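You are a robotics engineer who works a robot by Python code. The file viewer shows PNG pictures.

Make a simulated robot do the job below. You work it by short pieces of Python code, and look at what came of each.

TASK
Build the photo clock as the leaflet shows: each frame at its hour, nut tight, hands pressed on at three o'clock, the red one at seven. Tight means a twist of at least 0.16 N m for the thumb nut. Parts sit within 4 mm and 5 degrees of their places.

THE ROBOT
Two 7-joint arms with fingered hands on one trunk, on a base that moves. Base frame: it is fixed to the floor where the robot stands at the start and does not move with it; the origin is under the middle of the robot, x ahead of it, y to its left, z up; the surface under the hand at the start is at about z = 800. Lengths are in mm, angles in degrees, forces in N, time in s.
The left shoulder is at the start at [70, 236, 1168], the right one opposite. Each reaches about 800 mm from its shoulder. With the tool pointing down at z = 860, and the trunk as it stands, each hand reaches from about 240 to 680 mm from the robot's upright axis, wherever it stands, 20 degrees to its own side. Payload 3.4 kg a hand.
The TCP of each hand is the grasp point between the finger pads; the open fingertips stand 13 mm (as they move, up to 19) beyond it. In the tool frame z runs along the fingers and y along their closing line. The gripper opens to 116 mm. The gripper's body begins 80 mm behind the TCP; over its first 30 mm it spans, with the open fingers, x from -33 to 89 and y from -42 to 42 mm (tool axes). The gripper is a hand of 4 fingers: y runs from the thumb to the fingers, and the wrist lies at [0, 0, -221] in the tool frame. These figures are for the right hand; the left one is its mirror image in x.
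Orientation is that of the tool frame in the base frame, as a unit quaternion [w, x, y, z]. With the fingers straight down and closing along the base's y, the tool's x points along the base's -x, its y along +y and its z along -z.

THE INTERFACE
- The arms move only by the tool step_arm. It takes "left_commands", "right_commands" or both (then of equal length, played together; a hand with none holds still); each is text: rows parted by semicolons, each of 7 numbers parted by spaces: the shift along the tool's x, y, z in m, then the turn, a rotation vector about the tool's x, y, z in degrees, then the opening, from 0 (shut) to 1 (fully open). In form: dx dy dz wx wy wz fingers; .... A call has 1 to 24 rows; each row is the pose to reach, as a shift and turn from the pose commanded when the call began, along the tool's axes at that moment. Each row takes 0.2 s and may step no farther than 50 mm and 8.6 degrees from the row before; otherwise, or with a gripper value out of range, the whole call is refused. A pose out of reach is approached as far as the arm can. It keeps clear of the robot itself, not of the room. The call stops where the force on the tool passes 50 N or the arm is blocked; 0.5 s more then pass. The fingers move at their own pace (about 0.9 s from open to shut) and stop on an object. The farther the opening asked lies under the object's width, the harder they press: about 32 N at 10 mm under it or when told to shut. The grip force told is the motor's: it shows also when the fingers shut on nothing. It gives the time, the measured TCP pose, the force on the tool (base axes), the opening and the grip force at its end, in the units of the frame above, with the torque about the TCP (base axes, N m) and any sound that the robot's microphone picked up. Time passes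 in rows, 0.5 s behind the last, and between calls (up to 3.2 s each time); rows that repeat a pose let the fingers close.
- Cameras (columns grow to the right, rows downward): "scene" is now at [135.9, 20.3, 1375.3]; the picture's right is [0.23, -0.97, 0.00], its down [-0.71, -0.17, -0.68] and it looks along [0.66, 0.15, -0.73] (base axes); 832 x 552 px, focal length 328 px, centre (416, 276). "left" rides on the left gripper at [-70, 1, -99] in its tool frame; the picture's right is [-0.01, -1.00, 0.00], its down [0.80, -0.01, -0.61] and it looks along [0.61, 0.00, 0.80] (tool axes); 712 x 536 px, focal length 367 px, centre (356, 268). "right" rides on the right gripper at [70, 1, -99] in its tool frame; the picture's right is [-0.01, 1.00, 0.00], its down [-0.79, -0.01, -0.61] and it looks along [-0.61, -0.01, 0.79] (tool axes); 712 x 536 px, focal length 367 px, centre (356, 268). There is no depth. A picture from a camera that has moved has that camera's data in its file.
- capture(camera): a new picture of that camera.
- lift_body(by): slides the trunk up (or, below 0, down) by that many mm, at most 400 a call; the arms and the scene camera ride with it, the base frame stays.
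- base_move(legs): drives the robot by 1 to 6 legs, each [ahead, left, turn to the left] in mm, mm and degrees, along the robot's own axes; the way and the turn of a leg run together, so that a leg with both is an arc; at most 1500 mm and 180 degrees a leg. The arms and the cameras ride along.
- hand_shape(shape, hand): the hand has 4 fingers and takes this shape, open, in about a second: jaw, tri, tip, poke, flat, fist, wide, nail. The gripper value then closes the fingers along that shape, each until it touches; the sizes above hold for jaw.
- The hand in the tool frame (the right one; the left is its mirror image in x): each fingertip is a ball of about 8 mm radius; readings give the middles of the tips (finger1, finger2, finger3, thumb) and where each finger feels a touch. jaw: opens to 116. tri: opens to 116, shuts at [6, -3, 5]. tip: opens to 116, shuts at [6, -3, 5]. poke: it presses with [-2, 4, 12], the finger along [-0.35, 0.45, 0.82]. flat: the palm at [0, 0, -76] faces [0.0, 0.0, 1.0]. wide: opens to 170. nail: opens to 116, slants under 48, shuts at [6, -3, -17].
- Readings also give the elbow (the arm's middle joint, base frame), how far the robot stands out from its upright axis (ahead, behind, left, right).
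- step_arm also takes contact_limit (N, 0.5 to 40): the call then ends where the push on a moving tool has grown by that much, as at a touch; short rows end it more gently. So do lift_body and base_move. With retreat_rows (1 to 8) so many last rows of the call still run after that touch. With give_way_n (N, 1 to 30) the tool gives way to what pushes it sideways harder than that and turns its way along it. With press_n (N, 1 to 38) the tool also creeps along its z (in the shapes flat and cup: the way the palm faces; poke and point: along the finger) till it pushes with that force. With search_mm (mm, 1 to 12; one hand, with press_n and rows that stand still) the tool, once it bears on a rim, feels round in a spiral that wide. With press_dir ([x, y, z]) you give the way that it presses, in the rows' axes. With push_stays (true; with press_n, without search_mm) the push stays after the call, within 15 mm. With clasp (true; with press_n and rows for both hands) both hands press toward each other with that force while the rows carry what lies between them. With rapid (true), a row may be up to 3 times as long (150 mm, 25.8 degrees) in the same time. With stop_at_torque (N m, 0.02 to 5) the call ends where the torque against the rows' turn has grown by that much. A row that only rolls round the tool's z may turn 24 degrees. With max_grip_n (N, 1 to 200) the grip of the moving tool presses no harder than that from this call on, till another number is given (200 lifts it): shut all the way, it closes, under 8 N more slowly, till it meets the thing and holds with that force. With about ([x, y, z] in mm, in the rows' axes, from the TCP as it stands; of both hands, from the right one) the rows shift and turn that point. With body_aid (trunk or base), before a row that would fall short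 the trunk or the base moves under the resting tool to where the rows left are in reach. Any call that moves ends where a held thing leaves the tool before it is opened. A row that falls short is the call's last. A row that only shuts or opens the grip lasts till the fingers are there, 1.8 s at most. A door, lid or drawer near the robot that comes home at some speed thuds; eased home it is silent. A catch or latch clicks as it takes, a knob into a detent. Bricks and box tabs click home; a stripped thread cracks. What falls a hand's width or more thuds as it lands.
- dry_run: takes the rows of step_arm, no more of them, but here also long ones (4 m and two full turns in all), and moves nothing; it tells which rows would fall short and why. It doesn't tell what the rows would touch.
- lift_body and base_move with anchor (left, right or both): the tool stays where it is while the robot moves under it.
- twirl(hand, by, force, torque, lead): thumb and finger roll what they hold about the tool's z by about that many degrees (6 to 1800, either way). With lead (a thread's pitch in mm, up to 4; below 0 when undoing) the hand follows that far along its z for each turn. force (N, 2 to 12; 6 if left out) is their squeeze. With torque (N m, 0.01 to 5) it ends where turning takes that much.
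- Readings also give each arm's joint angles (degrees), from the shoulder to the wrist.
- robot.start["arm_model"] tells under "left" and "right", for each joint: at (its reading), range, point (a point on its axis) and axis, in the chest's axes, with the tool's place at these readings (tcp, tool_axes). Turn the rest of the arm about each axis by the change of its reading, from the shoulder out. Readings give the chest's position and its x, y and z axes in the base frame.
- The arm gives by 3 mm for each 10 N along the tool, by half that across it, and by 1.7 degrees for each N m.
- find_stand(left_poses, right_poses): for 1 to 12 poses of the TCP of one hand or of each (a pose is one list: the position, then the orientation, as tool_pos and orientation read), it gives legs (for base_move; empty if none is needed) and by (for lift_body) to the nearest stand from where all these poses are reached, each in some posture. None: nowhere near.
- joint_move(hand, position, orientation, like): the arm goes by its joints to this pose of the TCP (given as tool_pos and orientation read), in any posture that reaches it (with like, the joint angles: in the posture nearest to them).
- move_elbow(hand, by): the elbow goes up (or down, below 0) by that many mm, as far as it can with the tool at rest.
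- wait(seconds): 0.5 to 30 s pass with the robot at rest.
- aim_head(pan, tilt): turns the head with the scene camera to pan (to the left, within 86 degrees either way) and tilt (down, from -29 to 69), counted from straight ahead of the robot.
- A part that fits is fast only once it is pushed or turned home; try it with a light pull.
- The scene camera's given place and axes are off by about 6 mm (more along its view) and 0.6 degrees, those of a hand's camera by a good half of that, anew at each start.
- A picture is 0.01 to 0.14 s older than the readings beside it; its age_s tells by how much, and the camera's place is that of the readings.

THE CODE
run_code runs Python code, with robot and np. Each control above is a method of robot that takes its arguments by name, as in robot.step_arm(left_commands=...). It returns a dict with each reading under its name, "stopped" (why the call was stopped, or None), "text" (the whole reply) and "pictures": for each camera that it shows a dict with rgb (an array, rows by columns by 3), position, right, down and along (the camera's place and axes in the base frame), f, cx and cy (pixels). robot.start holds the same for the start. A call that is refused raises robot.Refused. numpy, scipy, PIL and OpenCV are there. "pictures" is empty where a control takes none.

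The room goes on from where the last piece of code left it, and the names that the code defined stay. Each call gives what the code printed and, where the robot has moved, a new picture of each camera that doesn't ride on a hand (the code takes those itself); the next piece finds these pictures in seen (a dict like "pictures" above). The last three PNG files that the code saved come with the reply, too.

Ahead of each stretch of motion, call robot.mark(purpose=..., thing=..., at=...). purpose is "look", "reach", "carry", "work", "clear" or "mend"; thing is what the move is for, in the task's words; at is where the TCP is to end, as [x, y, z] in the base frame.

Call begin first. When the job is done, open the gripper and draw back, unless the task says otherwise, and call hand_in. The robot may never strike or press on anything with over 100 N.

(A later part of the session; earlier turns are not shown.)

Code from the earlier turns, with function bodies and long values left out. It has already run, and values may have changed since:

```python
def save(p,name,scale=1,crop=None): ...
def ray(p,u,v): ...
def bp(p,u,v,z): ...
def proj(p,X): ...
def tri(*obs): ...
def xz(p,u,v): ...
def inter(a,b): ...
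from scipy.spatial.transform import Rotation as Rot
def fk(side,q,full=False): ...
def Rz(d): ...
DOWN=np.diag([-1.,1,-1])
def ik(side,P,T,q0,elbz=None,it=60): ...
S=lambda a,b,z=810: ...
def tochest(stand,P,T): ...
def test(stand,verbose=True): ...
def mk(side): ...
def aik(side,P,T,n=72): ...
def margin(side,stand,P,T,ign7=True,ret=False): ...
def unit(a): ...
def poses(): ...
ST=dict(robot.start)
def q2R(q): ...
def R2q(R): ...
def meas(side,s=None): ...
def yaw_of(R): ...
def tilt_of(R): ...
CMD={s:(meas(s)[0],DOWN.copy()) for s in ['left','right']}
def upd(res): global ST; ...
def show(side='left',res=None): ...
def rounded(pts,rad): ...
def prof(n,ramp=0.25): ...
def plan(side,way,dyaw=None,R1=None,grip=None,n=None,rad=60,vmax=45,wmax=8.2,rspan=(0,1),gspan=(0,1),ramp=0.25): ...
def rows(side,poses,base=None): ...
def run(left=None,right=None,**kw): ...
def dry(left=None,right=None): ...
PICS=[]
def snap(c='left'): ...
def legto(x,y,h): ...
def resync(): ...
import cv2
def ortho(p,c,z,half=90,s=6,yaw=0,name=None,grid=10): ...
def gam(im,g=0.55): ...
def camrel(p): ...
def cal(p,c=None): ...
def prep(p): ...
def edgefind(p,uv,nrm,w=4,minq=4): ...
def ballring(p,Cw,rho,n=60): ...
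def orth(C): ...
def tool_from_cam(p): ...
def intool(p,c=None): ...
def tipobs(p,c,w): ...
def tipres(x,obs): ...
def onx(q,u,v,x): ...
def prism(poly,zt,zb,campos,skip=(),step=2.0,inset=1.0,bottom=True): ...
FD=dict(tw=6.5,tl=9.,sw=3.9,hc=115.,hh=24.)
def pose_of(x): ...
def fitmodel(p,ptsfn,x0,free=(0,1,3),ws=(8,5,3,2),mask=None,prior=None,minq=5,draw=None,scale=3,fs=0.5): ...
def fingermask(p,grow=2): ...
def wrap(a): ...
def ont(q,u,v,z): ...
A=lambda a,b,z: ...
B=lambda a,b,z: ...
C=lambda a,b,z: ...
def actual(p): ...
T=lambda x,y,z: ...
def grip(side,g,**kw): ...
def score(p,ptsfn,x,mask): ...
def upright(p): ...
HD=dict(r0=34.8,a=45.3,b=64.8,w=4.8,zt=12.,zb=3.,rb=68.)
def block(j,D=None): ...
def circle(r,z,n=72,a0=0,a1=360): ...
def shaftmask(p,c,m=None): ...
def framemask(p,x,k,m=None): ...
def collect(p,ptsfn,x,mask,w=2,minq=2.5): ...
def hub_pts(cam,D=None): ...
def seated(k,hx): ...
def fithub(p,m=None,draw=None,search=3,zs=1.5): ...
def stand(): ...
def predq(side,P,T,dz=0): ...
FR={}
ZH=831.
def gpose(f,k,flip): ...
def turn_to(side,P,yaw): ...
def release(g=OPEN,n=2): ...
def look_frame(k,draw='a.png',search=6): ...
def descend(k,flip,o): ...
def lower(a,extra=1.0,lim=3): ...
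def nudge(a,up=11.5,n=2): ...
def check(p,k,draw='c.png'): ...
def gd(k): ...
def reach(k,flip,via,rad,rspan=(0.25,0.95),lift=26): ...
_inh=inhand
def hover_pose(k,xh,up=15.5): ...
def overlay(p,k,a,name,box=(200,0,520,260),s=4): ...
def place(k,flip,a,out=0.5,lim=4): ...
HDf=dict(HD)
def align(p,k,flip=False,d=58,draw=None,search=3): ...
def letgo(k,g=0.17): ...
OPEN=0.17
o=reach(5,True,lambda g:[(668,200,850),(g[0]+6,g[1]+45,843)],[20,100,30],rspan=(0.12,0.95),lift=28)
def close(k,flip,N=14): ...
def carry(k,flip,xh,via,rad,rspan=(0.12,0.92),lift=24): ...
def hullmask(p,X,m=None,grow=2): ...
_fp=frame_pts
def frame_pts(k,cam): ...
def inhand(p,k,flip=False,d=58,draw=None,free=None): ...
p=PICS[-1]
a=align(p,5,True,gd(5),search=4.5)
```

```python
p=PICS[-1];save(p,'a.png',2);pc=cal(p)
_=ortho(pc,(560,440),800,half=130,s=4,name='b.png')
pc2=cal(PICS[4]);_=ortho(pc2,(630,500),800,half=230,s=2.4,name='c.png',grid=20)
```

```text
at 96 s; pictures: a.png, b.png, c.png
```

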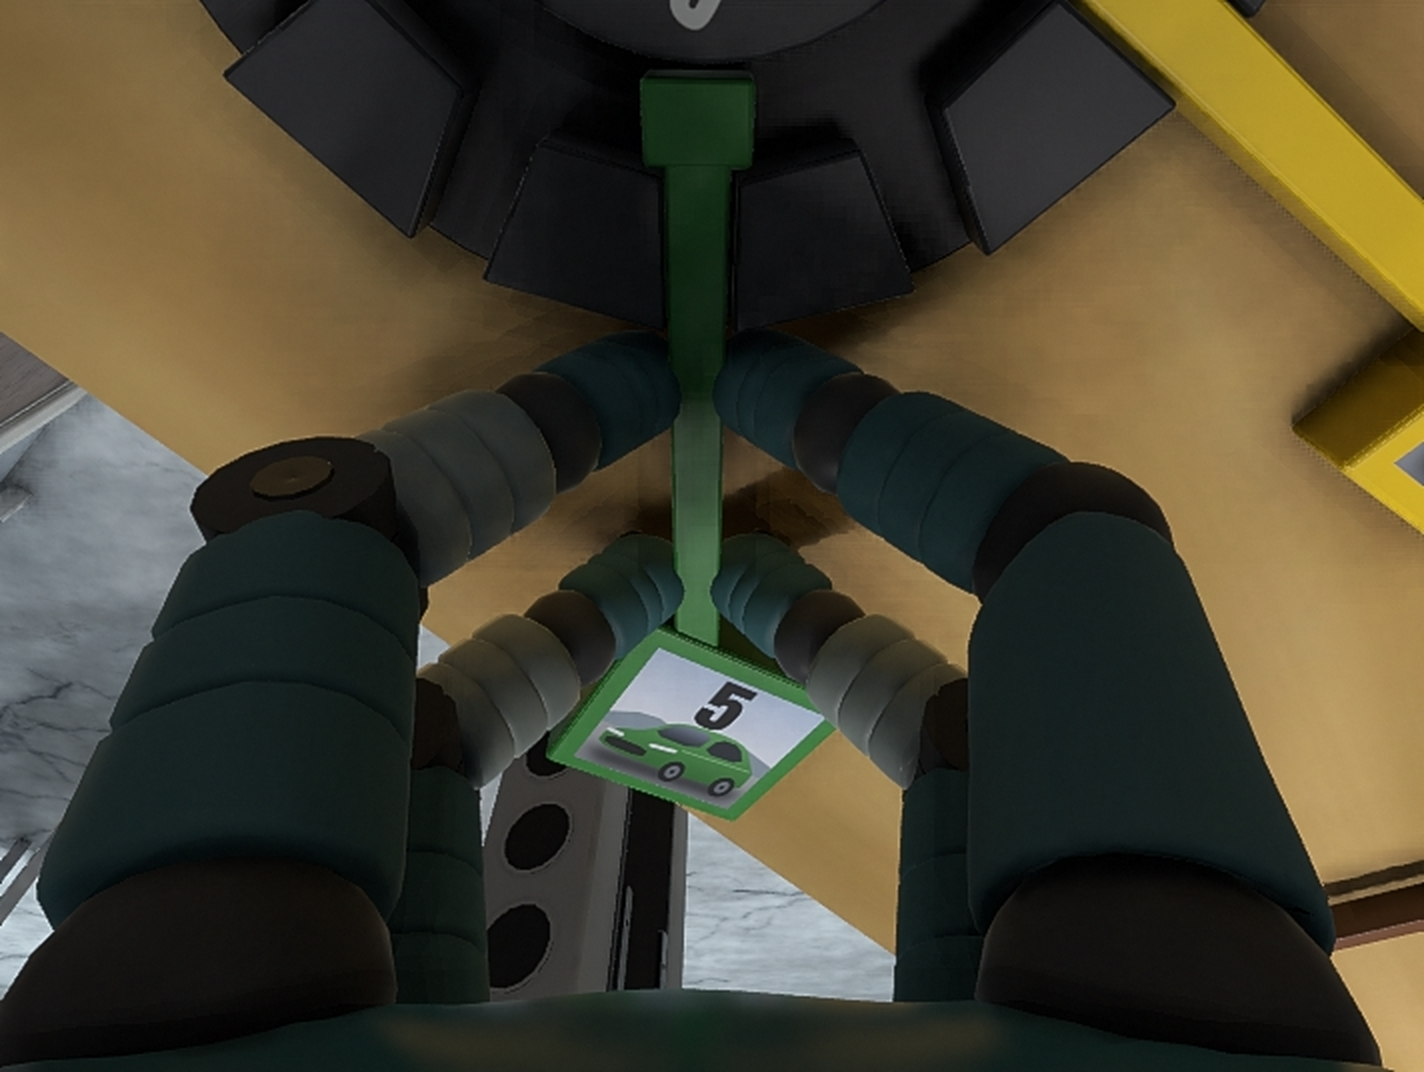

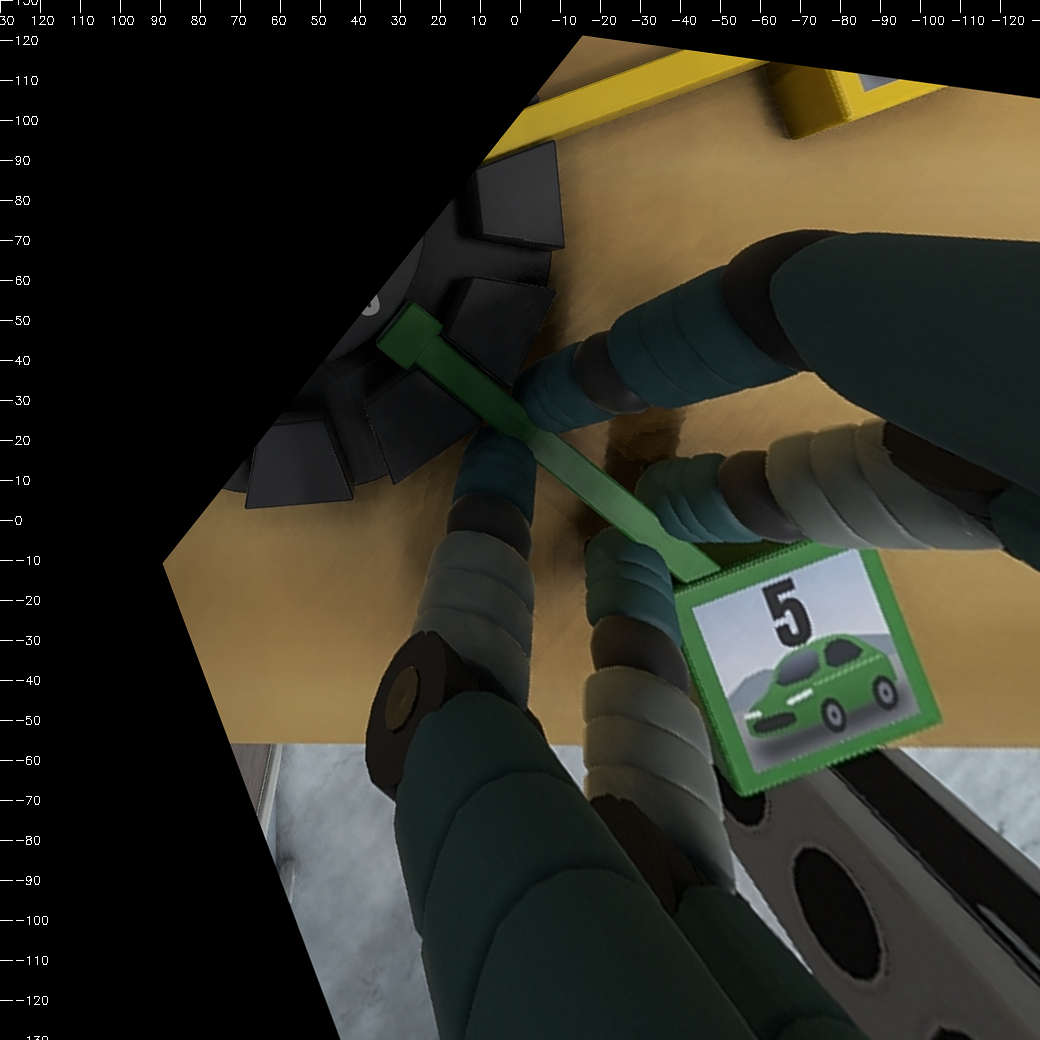

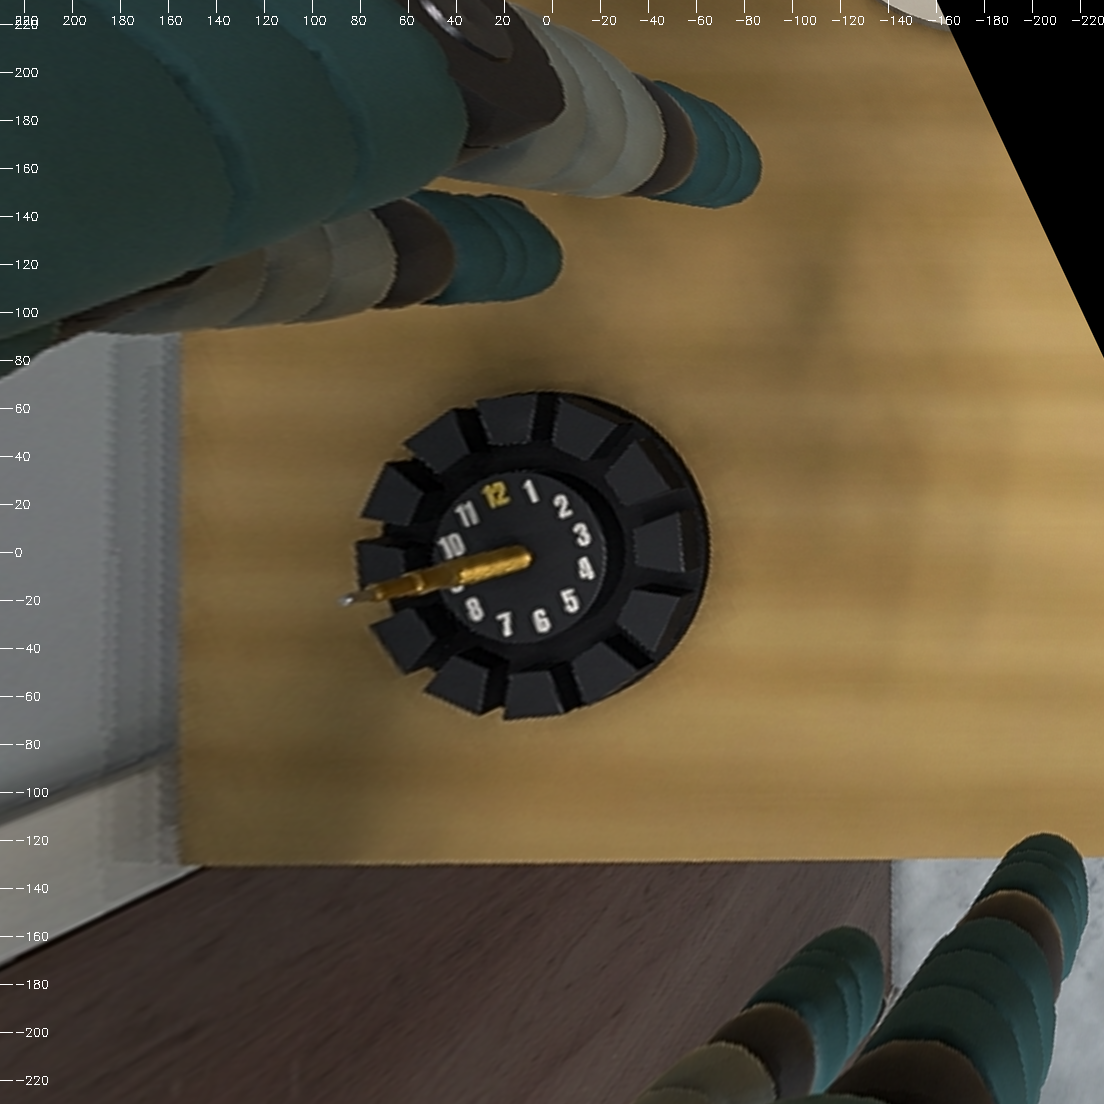

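```python
HUBX=np.array([632.8,500.0,800.0,20.1])
letgo(5)
P0,R0=CMD['left'];u7=unit(170.1);g=HUBX[:2]+u7*97
robot.mark(purpose="reach",thing="hub",at=[*g.tolist(),815.5])
Lp=plan('left',[P0+[0,0,24],(g[0]+2,g[1]-12,838),(*g,830)],dyaw=wrap(-9.9-yaw_of(R0)),rad=[16,12],rspan=(0.2,0.9))
t=dry(Lp);print(len(Lp),t.split('\n')[0])
if t.startswith('every'):
    run(Lp);show();p=snap();HD.update(HDf);hx,info=fithub(p,draw='c.png',search=4.5);P,R=actual(p);print(hx,info,P,Rz(-170.1)@(P-hx[:3]));save(p,'a.png',1.5)
```

```text
released w 20.3 [[-18.8, 18.7, 3.5], [19.3, 17.5, 4.9], [19.9, -17.8, 4.0], [-19.1, -17.6, 4.8]] [None, None, None, [-15.1, -19.1, 13.2]]
12 every row is in reach
t 99.8 stopped: None | pos [537.3 517.6 830. ] yaw -10.10 tilt 0.51 F [0.3, -1.1, 0.3] T [0.05, 0.01, -0.02] w 21.1 g 0.0
   q [66.5, 139.3, -99.3, 112.6, -81.8, 61.1, -110.0] elbow [281.1, 444.7, 1197.0] chest [229.2, -1.4, 1124.4] tips [[-18.8, 18.7, 3.5], [19.3, 17.5, 4.9], [19.9, -17.8, 4.0], [-19.3, -18.5, 4.8]]
    {"left joints allow a turn about the tool's z of": [60.0, -360.0]}
[632.1  500.12 797.61  20.04   0.     0.  ] (90, 0.21) [536.43 517.68 829.36] [97.26 -0.84 31.75]
at 100 s; pictures: scene, a.png
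```

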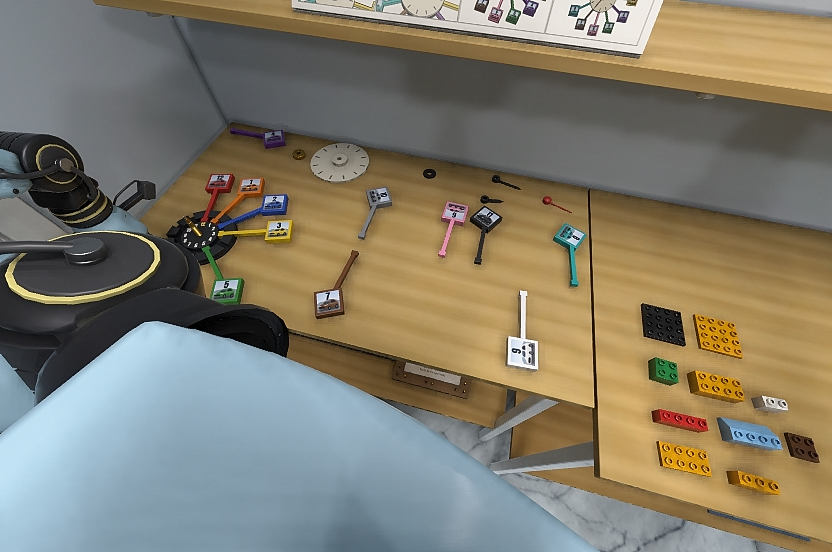

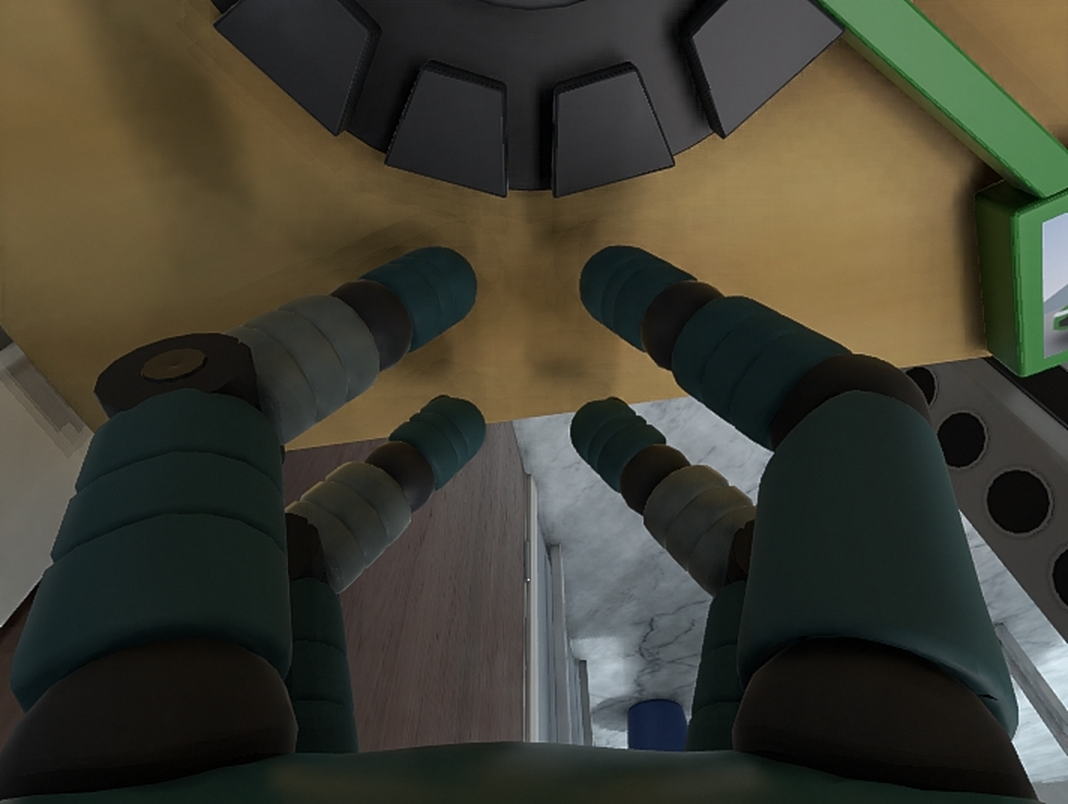

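```python
P0,R0=CMD['left'];d=np.r_[-u7,0]
robot.mark(purpose="work",thing="hub",at=(P0+d*45-[0,0,14.3]).tolist())
seq=plan('left',[P0+d*2-[0,0,14.3],P0+d*45-[0,0,14.3]],rad=3,vmax=4.8,ramp=0.1)
print(len(seq));run(seq,contact_limit=12);show()
P,R=meas('left');h0=HUBX.copy();HUBX[:2]=P[:2]-u7*90
p=snap();hx,info=fithub(p,search=4.5);print(hx,info);save(p,'a.png',1.5)
```

```text
13
t 102.9 stopped: None | pos [579.7 509.8 814.3] yaw -10.10 tilt 0.62 F [-5.2, 1.1, 0.4] T [-0.01, 0.02, 0.0] w 19.7 g 0.0
   q [66.9, 130.1, -98.5, 107.9, -82.9, 61.4, -104.9] elbow [319.9, 459.1, 1182.0] chest [228.1, -0.6, 1124.5] tips [[-19.1, 18.8, 4.7], [19.3, 17.5, 4.9], [19.9, -17.8, 4.0], [-19.3, -18.5, 4.8]]
    {'left_touch': [[-25.5, 17.7, 4.3], None, None, [-24.4, -16.6, 4.9]], "left joints allow a turn about the tool's z of": [60.0, -280.0]}
[666.91 494.11 796.87  19.2    0.     0.  ] (125, 0.37)
at 103 s; pictures: scene, a.png
```

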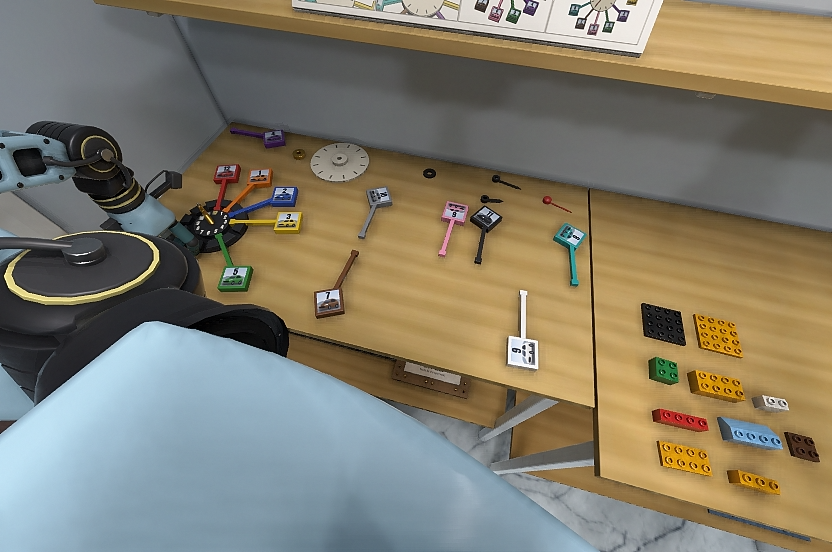

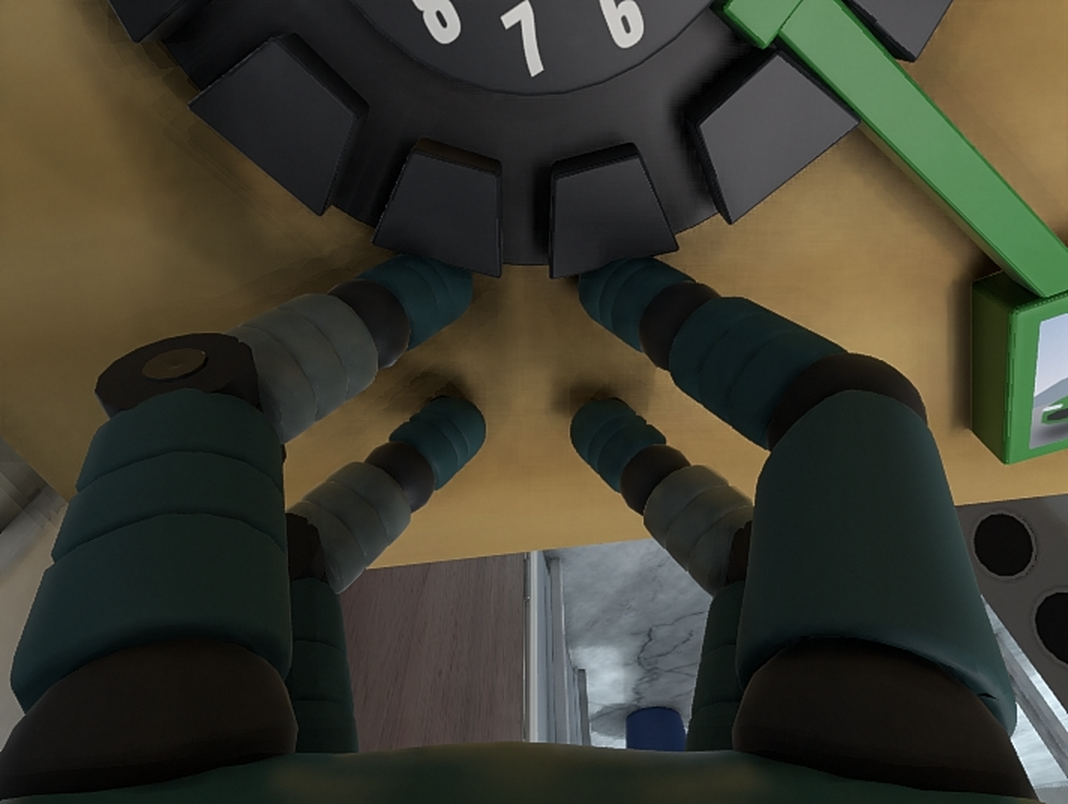

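```python
HUBX=np.array([666.5,494.2,800.0,19.2])
def reach(k,flip,via,rad,rspan=(0.25,0.95),lift=26,first=(0,0)):
    P0,R0=CMD['left'];g,yw=gpose(FR[k],k,flip);dy=turn_to('left',g,yw)
    Lp=plan('left',[P0+[*first,lift]]+via(g)+[(g[0],g[1],ZH)],dyaw=dy,rad=rad,rspan=rspan,grip=OPEN)
    t=dry(Lp);print('turn %.1f'%dy,len(Lp),t.split('\n')[0])
    if not t.startswith('every row is in reach'): print(t);return None
    robot.mark(purpose="reach",thing="frame %d"%k,at=g.tolist())
    run(Lp);show();return look_frame(k)
o=reach(6,False,lambda g:[(690,230,850),(g[0]-22,g[1]+40,837)],[22,100,30],rspan=(0.15,0.95),lift=32,first=u7*14)
```

```text
turn 7.9 15 every row is in reach
t 106.6 stopped: None | pos [765.6  32.4 830. ] yaw -2.18 tilt 0.23 F [-0.2, -0.4, 0.5] T [0.01, 0.02, -0.01] w 20.3 g 0.1
   q [69.7, 48.2, -76.7, 96.5, -103.4, 89.4, -25.0] elbow [620.0, 300.7, 1060.6] chest [229.9, -2.9, 1125.7] tips [[-18.8, 18.2, 4.6], [19.3, 17.5, 4.9], [19.9, -17.8, 4.0], [-19.3, -18.5, 4.8]]
    {"left joints allow a turn about the tool's z of": [140.0, -200.0]}
frame 6 [709.91  35.99 799.68  -2.11] (180, 0.28) moved [ 2.65  1.3  -0.32 -0.1 ] tool [766.52  33.33 829.47] yaw -2.20 cmd [767.22  32.59 831.  ]
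at 107 s; pictures: scene, a.png
```

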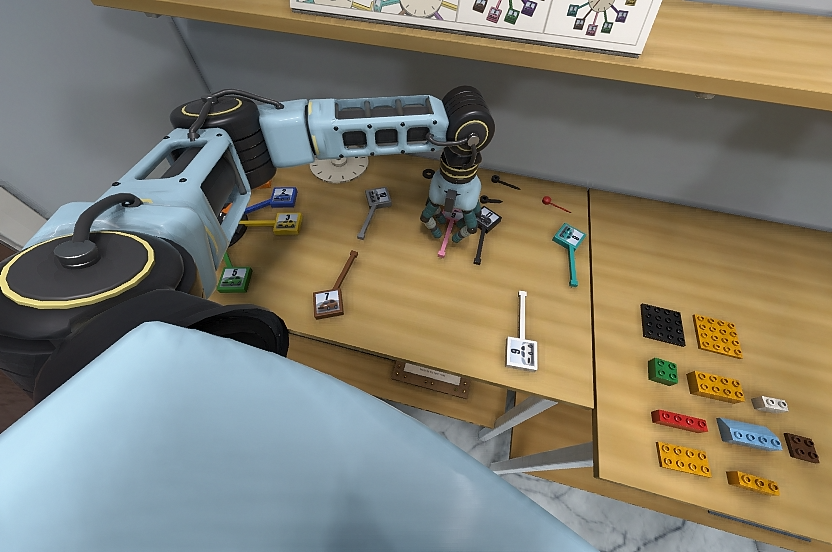

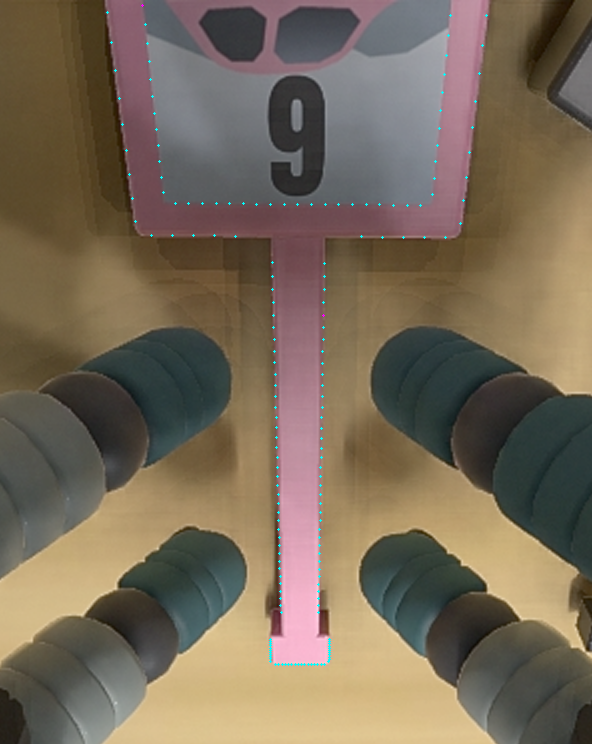

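```python
def clearance(Lp,xh=None):
    """least gap of hand and held frame to the shaft, and of the wrist to the shelf"""
    pts=[[x,y,z] for x in (-27,0,27) for y,z in ((-26,-5),(0,-13),(26,-5),(-45,18),(45,18),(-57,42),(57,42))]+[[x,y,80] for x in (-55,0,85) for y in (-42,0,42)]
    if xh is not None:
        t,R=pose_of(xh);pts+=[R@[u,v,0]+t for u,v in [(s,0) for s in range(0,90,10)]+[(116+34*np.cos(b),34*np.sin(b)) for b in np.arange(0,6.28,.5)]]
    pts=np.array(pts,float);sh=sf=1e9;wl=0
    for P,R,g in Lp:
        W=pts@(R@DOWN).T+P;sh=min(sh,np.min(np.maximum(np.linalg.norm(W[:,:2]-HUBX[:2],axis=1)-5,W[:,2]-867)));wl=max(wl,W[:,1].max())
        w=P+R@[0,0,-221];sf=min(sf,np.hypot(max(0,775-w[0]),max(0,1118-w[2]))-44)
    return 'shaft %.0f shelf %.0f ymax %.0f'%(sh,sf,wl),min(sh,sf)
def carry(k,flip,xh,via,rad,rspan=(0.12,0.92),lift=24):
    P,yw=hover_pose(k,xh);P0,R0=CMD['left'];dy=turn_to('left',P,yw)
    Lp=plan('left',[P0+[0,0,lift]]+via(P)+[P],dyaw=dy,rad=rad,rspan=rspan)
    t=dry(Lp);cl=clearance(Lp,xh);print('turn %.1f'%dy,len(Lp),t.split('\n')[0],cl[0])
    if not t.startswith('every row is in reach') or cl[1]<12: print(t);return None
    robot.mark(purpose="carry",thing="frame %d"%k,at=[*P[:2].tolist(),814.])
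    run(Lp);show();p=snap();a=align(p,k,flip,gd(k),search=4.5)
    overlay(p,k,a,'e.png',(130,0,590,230) if flip else (230,250,490,460),3 if flip else 4);return a
a=None
if descend(6,False,o):
    xh,good=close(6,False)
    if good: a=carry(6,False,xh,lambda P:[(680,200,850),(P[0]+4,P[1]-30,842)],[16,110,20],lift=22,rspan=(0.08,0.93))
```

```text
frame 6 [709.98  34.29 799.29  -2.01] (188, 0.23) moved [ 0.07 -1.7  -0.39  0.1 ] tool [771.01  32.21 813.88] yaw -2.13 cmd [770.58  33.04 815.21]
  grasp off (along, side, up) [1.07 0.06 0.58] yaw -0.11824071833021321
held [-61.06  -2.43 -14.27   1.47  -0.4   -0.27] (149, 0.24) w 3.5 touch [[-18.6, 3.7, 5.0], [18.1, 3.0, 3.5], [19.4, -5.5, 4.1], [-17.5, -4.6, 4.1]]
turn 199.7 32 left hand would fall short: row 20, 21, 22, 23, 24 (row 20: joint 7 at its end (1 is at the shoulder); short by 9.0 mm and 78.0 degrees; another posture of the arm reaches the last pose; with body_aid the robot looks for a place from which the rows are in reach) shaft 31 shelf 16 ymax 524
left hand would fall short: row 20, 21, 22, 23, 24 (row 20: joint 7 at its end (1 is at the shoulder); short by 9.0 mm and 78.0 degrees; another posture of the arm reaches the last pose; with body_aid the robot looks for a place from which the rows are in reach)
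left fingertips at the last pose, as now bent (base frame): [[559.0, 447.0, 824.0], [595.0, 460.0, 825.0], [590.0, 477.0, 825.0], [555.0, 465.0, 825.0]]
at 110 s; pictures: scene
```

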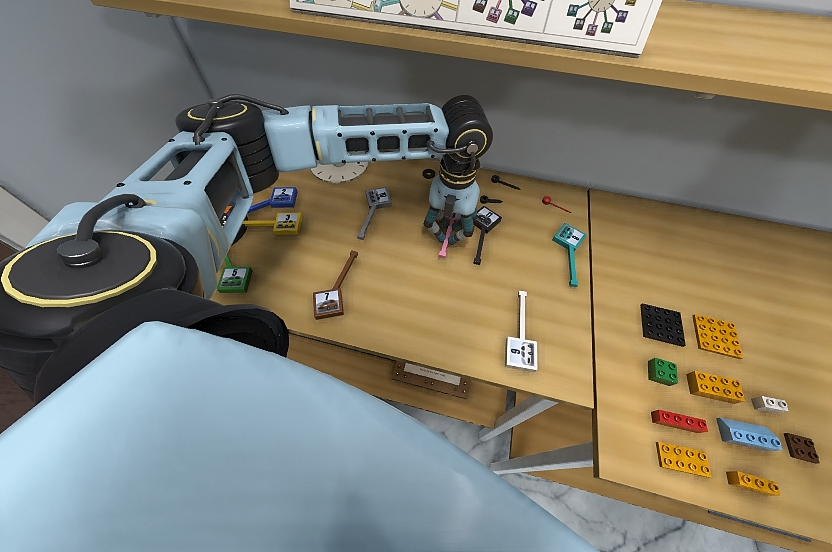

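```python
def rows(side,poses,base=None):
    P0,R0=base or CMD[side];o=[];prev=np.zeros(3)
    for P,R,g in poses:
        d=R0.T@(P-P0)/1000;w=np.degrees(Rot.from_matrix(R0.T@R).as_rotvec());nw=np.linalg.norm(w)
        if nw>1: w=min((w,w*(nw-360)/nw),key=lambda v:np.linalg.norm(v-prev))
        prev=w;o.append('%.5f %.5f %.5f %.3f %.3f %.3f %.4f'%(*d,*w,g))
    return '; '.join(o)
a=carry(6,False,xh,lambda P:[(680,200,850),(P[0]+4,P[1]-30,842)],[16,110,20],lift=22,rspan=(0.08,0.93))
```

```text
turn 199.7 32 every row is in reach shaft 31 shelf 16 ymax 524
t 118.0 stopped: None | pos [575.1 463.1 828.6] yaw -162.39 tilt 0.47 F [-0.5, -0.3, -0.6] T [0.03, -0.03, -0.02] w 3.9 g 14.1
   q [60.8, 133.2, -93.9, 119.2, -83.9, 58.7, 111.6] elbow [314.8, 452.5, 1207.4] chest [228.0, -1.1, 1127.3] tips [[-19.6, 8.8, 5.6], [19.2, 8.7, 4.6], [19.7, -9.9, 4.1], [-18.1, -8.7, 4.2]]
    {'left_touch': [[-18.3, 3.9, 5.2], [17.5, 3.1, 4.1], [19.4, -5.3, 4.0], [-18.9, -3.6, 4.1]], "left joints allow a turn about the tool's z of": [280.0, -60.0]}
held [-60.96  -2.17 -13.86   1.24   0.06  -1.25] (149, 0.19) hub [666.8  495.79 801.37  19.09] (free yaw 18.75) (90, 0.27) 
  off: radial 1.40 side -0.35 high 13.63 yaw -0.20 pitch 0.46 tool [574.72 463.33 829.27] dP [  1.49  -0.01 -13.63]
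at 118 s; pictures: scene, e.png
```

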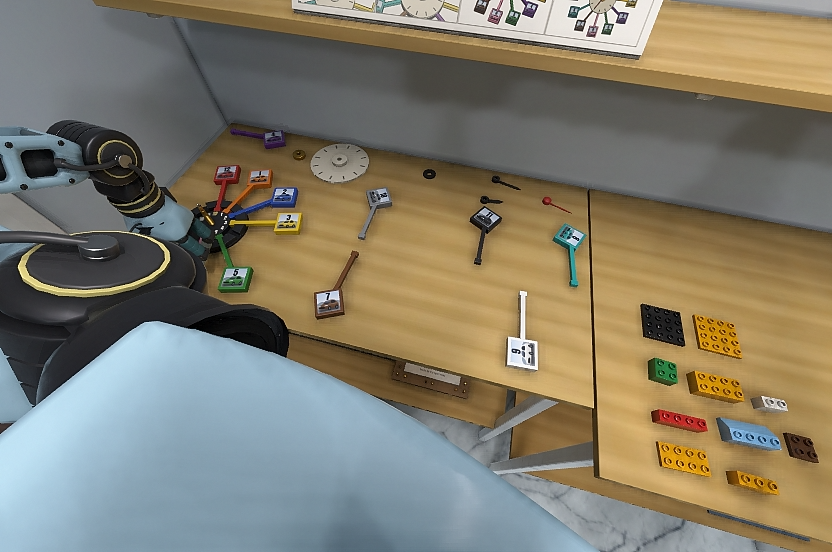

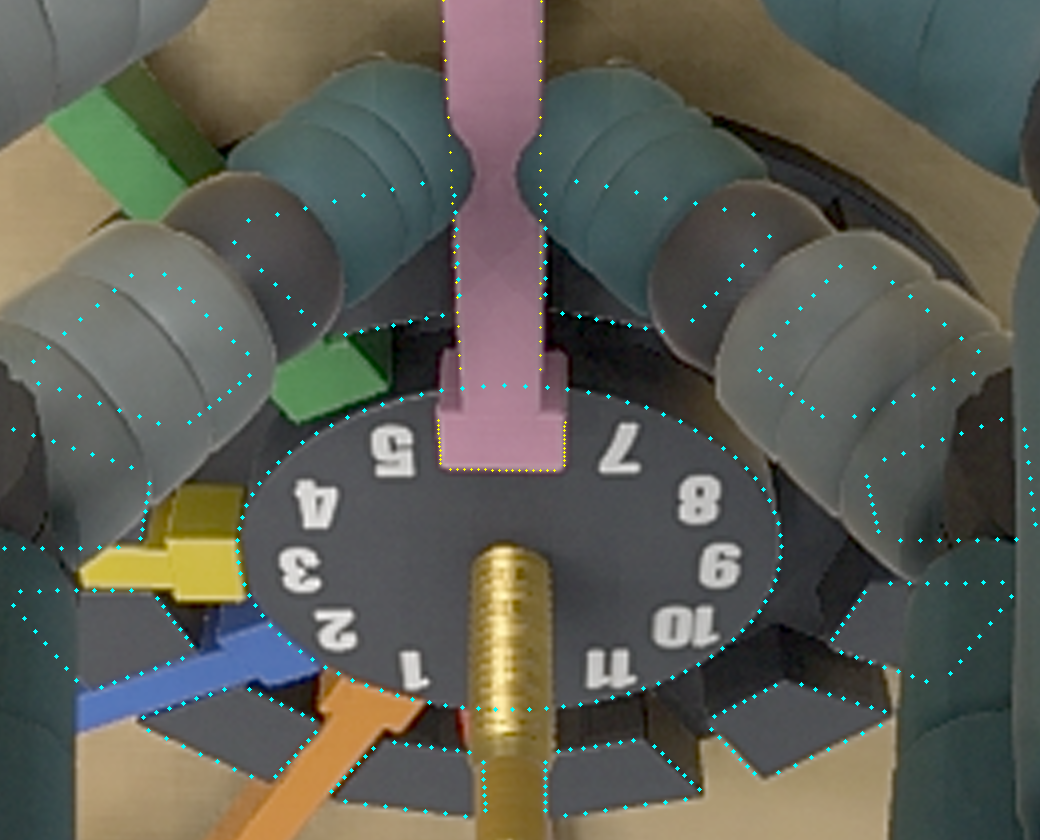

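```python
b=place(6,False,a,out=0.6)
```

```text
STOPPED stopped in row 7 (left hand): the force on the tool changed by as much as was asked; the commanded pose now lies on the row's line, as far along as the tool got
t 120.3 stopped: stopped in row 7 (left hand): the force on the tool changed by as much as was asked; the commanded pose now lies on the row's line, as far along as the tool got | pos [574.3 461.9 814. ] yaw -162.28 tilt 0.46 F [-1.5, 1.2, 2.2] T [0.0, -0.04, 0.04] w 4.0 g 14.4
   q [60.3, 131.4, -95.9, 118.4, -85.0, 56.3, 112.4] elbow [317.8, 454.5, 1203.9] chest [227.7, -1.2, 1127.2] tips [[-19.6, 8.8, 5.6], [19.2, 8.7, 4.6], [19.7, -9.9, 4.1], [-18.1, -8.7, 4.2]]
    {'left_touch': [[-18.8, 3.9, 4.7], [17.5, 3.3, 4.0], [18.6, -4.9, 4.4], [-18.6, -4.5, 4.0]], "left joints allow a turn about the tool's z of": [280.0, -60.0], 'stopped in row 7 (left hand)': "the force on the tool changed by as much as was asked; the commanded pose now lies on the row's line, as far along as the tool got"}
held [-60.89  -2.59 -13.22   1.58   0.36  -0.02] (149, 0.18) hub [666.05 496.41 800.08  19.17] (free yaw 19.10) (106, 0.28) 
  off: radial 1.17 side 0.24 high 0.15 yaw 0.11 pitch 0.21 tool [574.61 463.02 813.99] dP [ 1.    0.69 -0.15]
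at 120 s; pictures: scene, e.png
```

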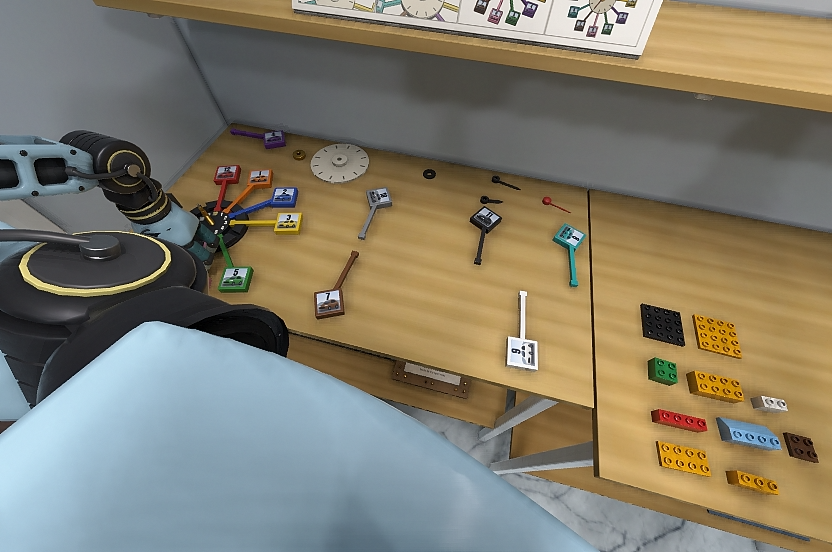

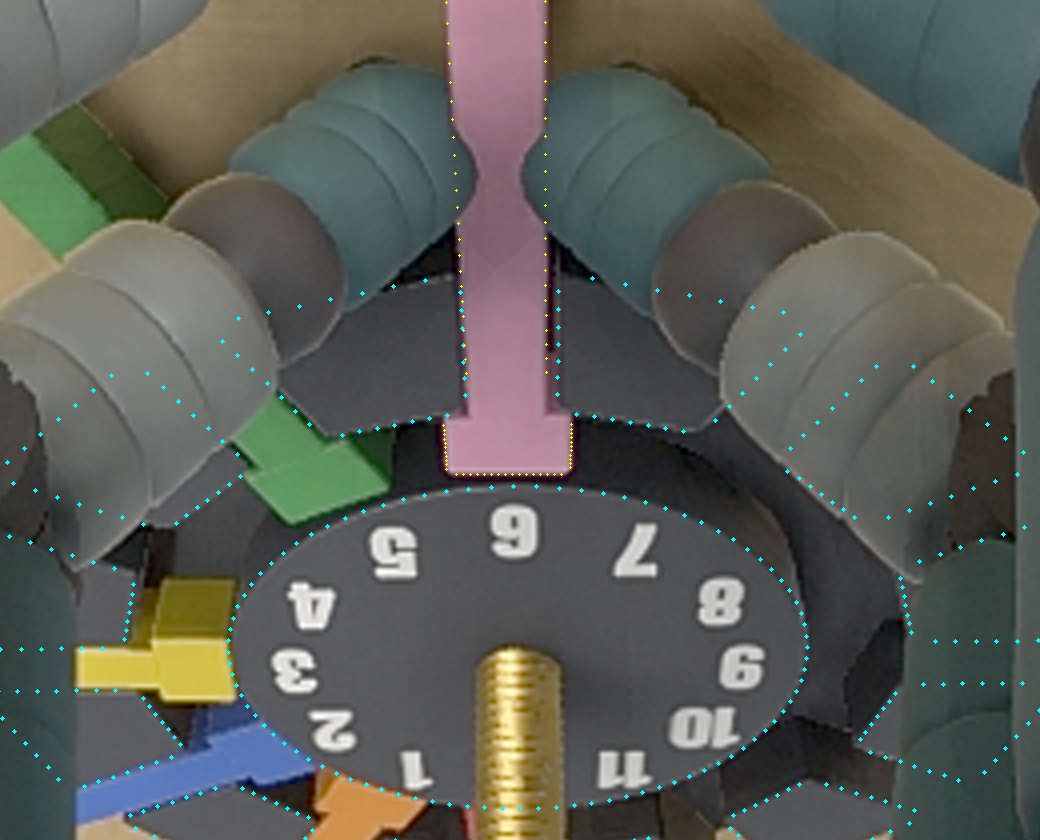

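```python
HUBX=np.array([666.3,495.5,800.0,19.15])
letgo(6)
o=reach(7,False,lambda g:[(g[0]+2,g[1]+50,841)],[18,35],lift=26)
```

```text
released w 20.8 [[-18.7, 18.4, 3.2], [19.3, 17.1, 4.6], [19.9, -18.2, 3.7], [-18.9, -17.4, 4.8]] None
turn -21.5 8 every row is in reach
t 123.7 stopped: None | pos [619.4 196.6 832.7] yaw 176.44 tilt 0.47 F [-0.1, 0.4, 0.3] T [0.01, 0.02, 0.0] w 20.7 g 0.1
   q [54.1, 96.5, -72.0, 139.7, -100.9, 75.8, 151.9] elbow [477.0, 449.4, 1136.7] chest [229.6, -2.3, 1125.8] tips [[-18.7, 18.4, 3.2], [19.3, 17.1, 4.6], [19.9, -18.2, 3.7], [-18.9, -17.4, 4.8]]
    {"left joints allow a turn about the tool's z of": [320.0, -20.0]}
frame 7 [676.9  197.49 799.91 176.49] (171, 0.2) moved [-0.03  4.18 -0.09  0.03] tool [618.57 198.9  832.9 ] yaw 176.36 cmd [619.74 196.85 831.  ]
at 124 s; pictures: scene, a.png
```

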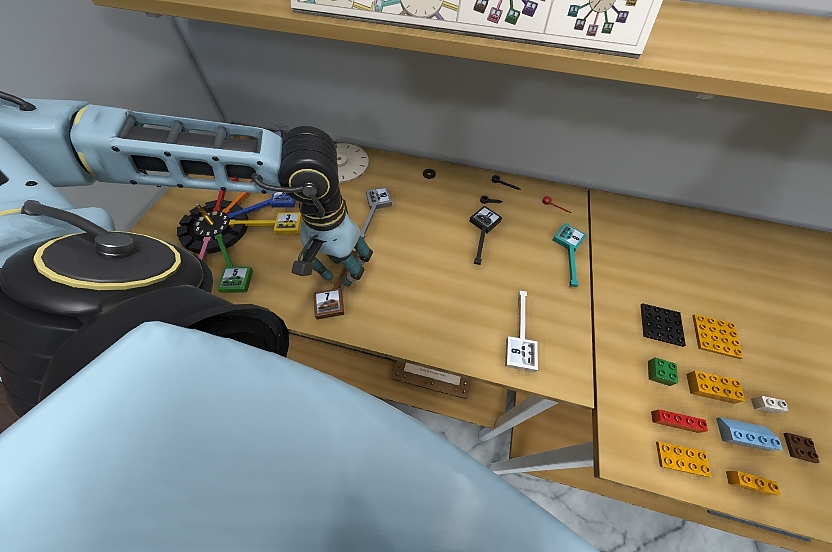

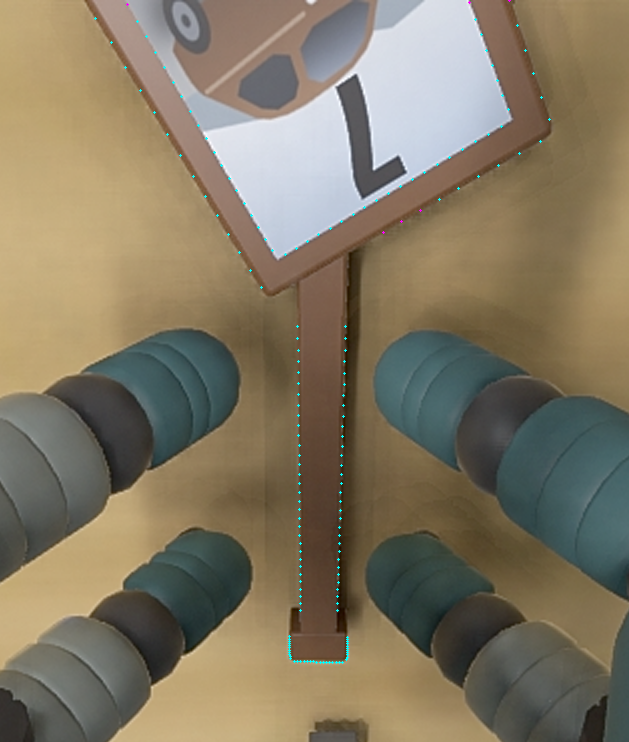

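```python
a=None
if descend(7,False,o):
    xh,good=close(7,False)
    if good: a=carry(7,False,xh,lambda P:[(585,350,846),(P[0]-3,P[1]-30,842)],[20,70,20],lift=27)
```

```text
STOPPED stopped in row 5 (left hand): the force on the tool changed by as much as was asked; the commanded pose now lies on the row's line, as far along as the tool got
frame 7 [676.63 197.6  799.94 176.53] (172, 0.22) moved [-0.27  0.11  0.03  0.03] tool [618.93 200.64 813.27] yaw 176.35 cmd [620.88 198.94 813.7 ]
  grasp off (along, side, up) [ 0.47  0.47 -0.67] yaw -0.1793769125081326
held [-57.51  -1.71 -13.49   2.02   0.45  -0.09] (145, 0.16) w 3.2 touch [[-20.6, 7.2, 4.9], [20.3, 8.8, 11.6], [18.7, -3.8, 4.8], [-17.8, -4.2, 6.4]]
turn -9.5 10 every row is in reach shaft 31 shelf 125 ymax 575
t 129.2 stopped: None | pos [572.2 514.1 828.4] yaw 166.91 tilt 0.23 F [0.1, -0.1, -1.1] T [-0.01, 0.02, 0.02] w 4.9 g 14.2
   q [58.8, 132.6, -94.5, 109.2, -77.4, 57.6, 69.4] elbow [316.9, 448.9, 1207.2] chest [228.1, -0.4, 1125.5] tips [[-18.0, 11.0, 3.6], [19.2, 8.9, 3.5], [19.1, -9.1, 3.7], [-18.8, -6.5, 4.0]]
    {'left_touch': [[-19.7, 6.6, 4.1], [17.9, 3.8, 3.4], [19.2, -4.3, 4.4], [-17.9, -1.6, 3.9]], "left joints allow a turn about the tool's z of": [240.0, -190.0]}
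held [-57.57  -1.54 -11.94   2.41   0.91  -0.11] (133, 0.14) hub [667.18 494.86 799.94  19.01] (free yaw 18.59) (57, 0.24) 
  off: radial 3.41 side -1.52 high 16.00 yaw 0.33 pitch -0.63 tool [573.06 515.13 828.36] dP [  3.1   -1.92 -16.  ]
at 129 s; pictures: scene, e.png
```

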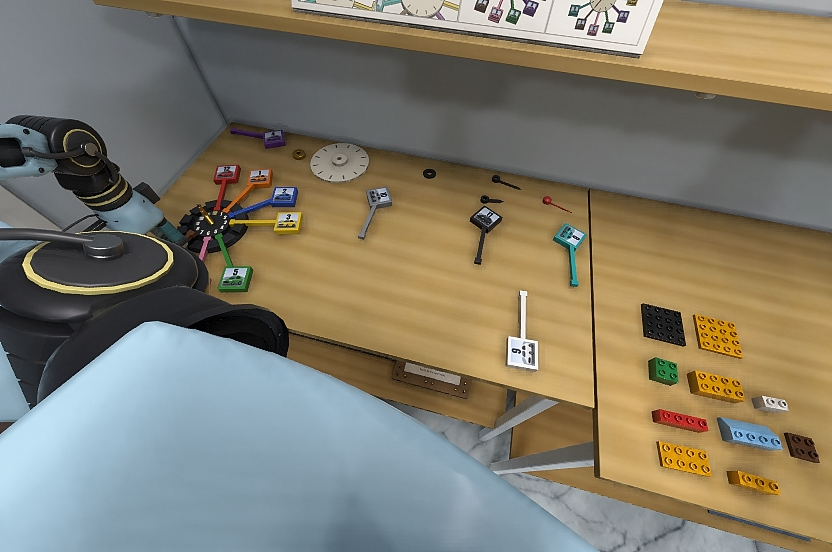

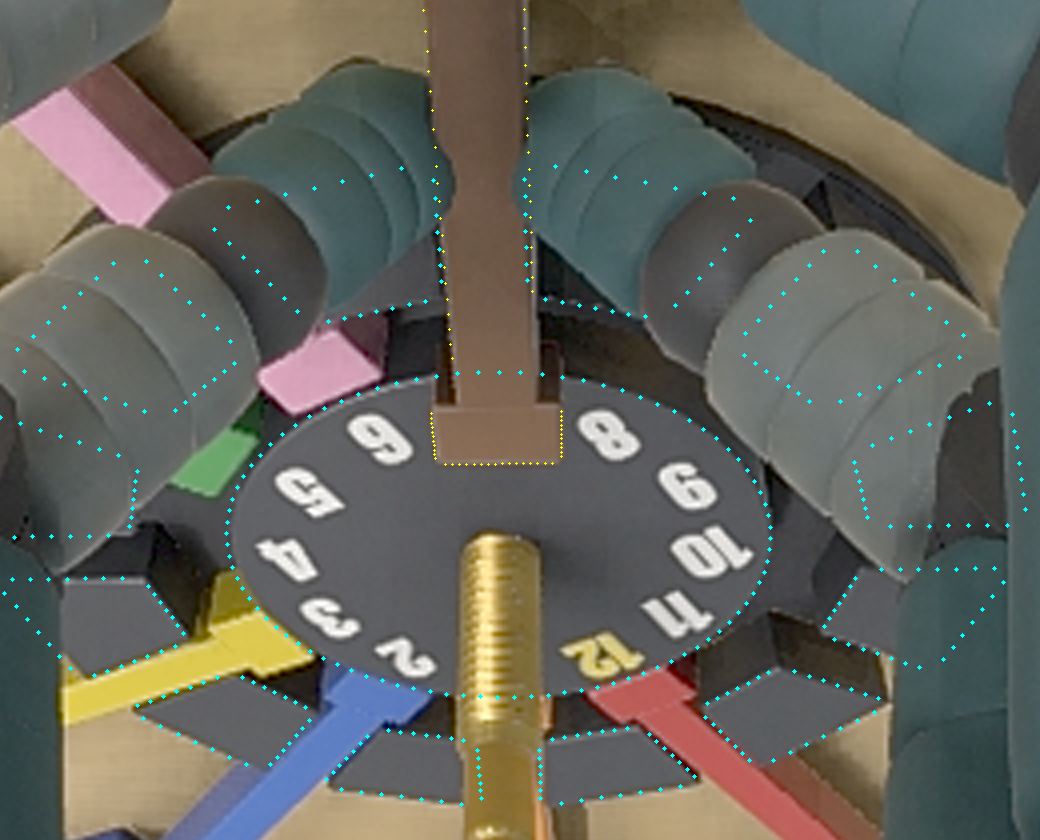

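```python
b=place(7,False,a,out=0.7)
```

```text
t 131.1 stopped: None | pos [576.8 512.1 814. ] yaw 166.91 tilt 0.23 F [-0.5, 0.5, 2.1] T [-0.07, 0.05, 0.01] w 4.7 g 13.7
   q [58.4, 130.2, -96.4, 108.2, -78.3, 55.2, 70.5] elbow [328.3, 454.7, 1203.9] chest [228.0, -0.5, 1125.6] tips [[-18.0, 11.0, 3.6], [19.2, 8.9, 3.5], [19.1, -9.1, 3.7], [-19.2, -8.4, 4.1]]
    {'left_touch': [[-19.6, 5.7, 4.0], [18.9, 4.3, 4.9], [18.8, -4.4, 3.8], [-18.5, -2.9, 3.9]], "left joints allow a turn about the tool's z of": [240.0, -100.0]}
held [-57.46  -1.56 -12.41   2.23   0.41   0.18] (136, 0.16) hub [666.65 494.39 799.88  19.23] (free yaw 19.48) (70, 0.25) 
  off: radial -0.23 side -0.88 high 0.22 yaw -0.02 pitch 0.04 tool [576.03 512.96 812.95] dP [-0.39 -0.83 -0.22]
at 131 s; pictures: scene, e.png
```

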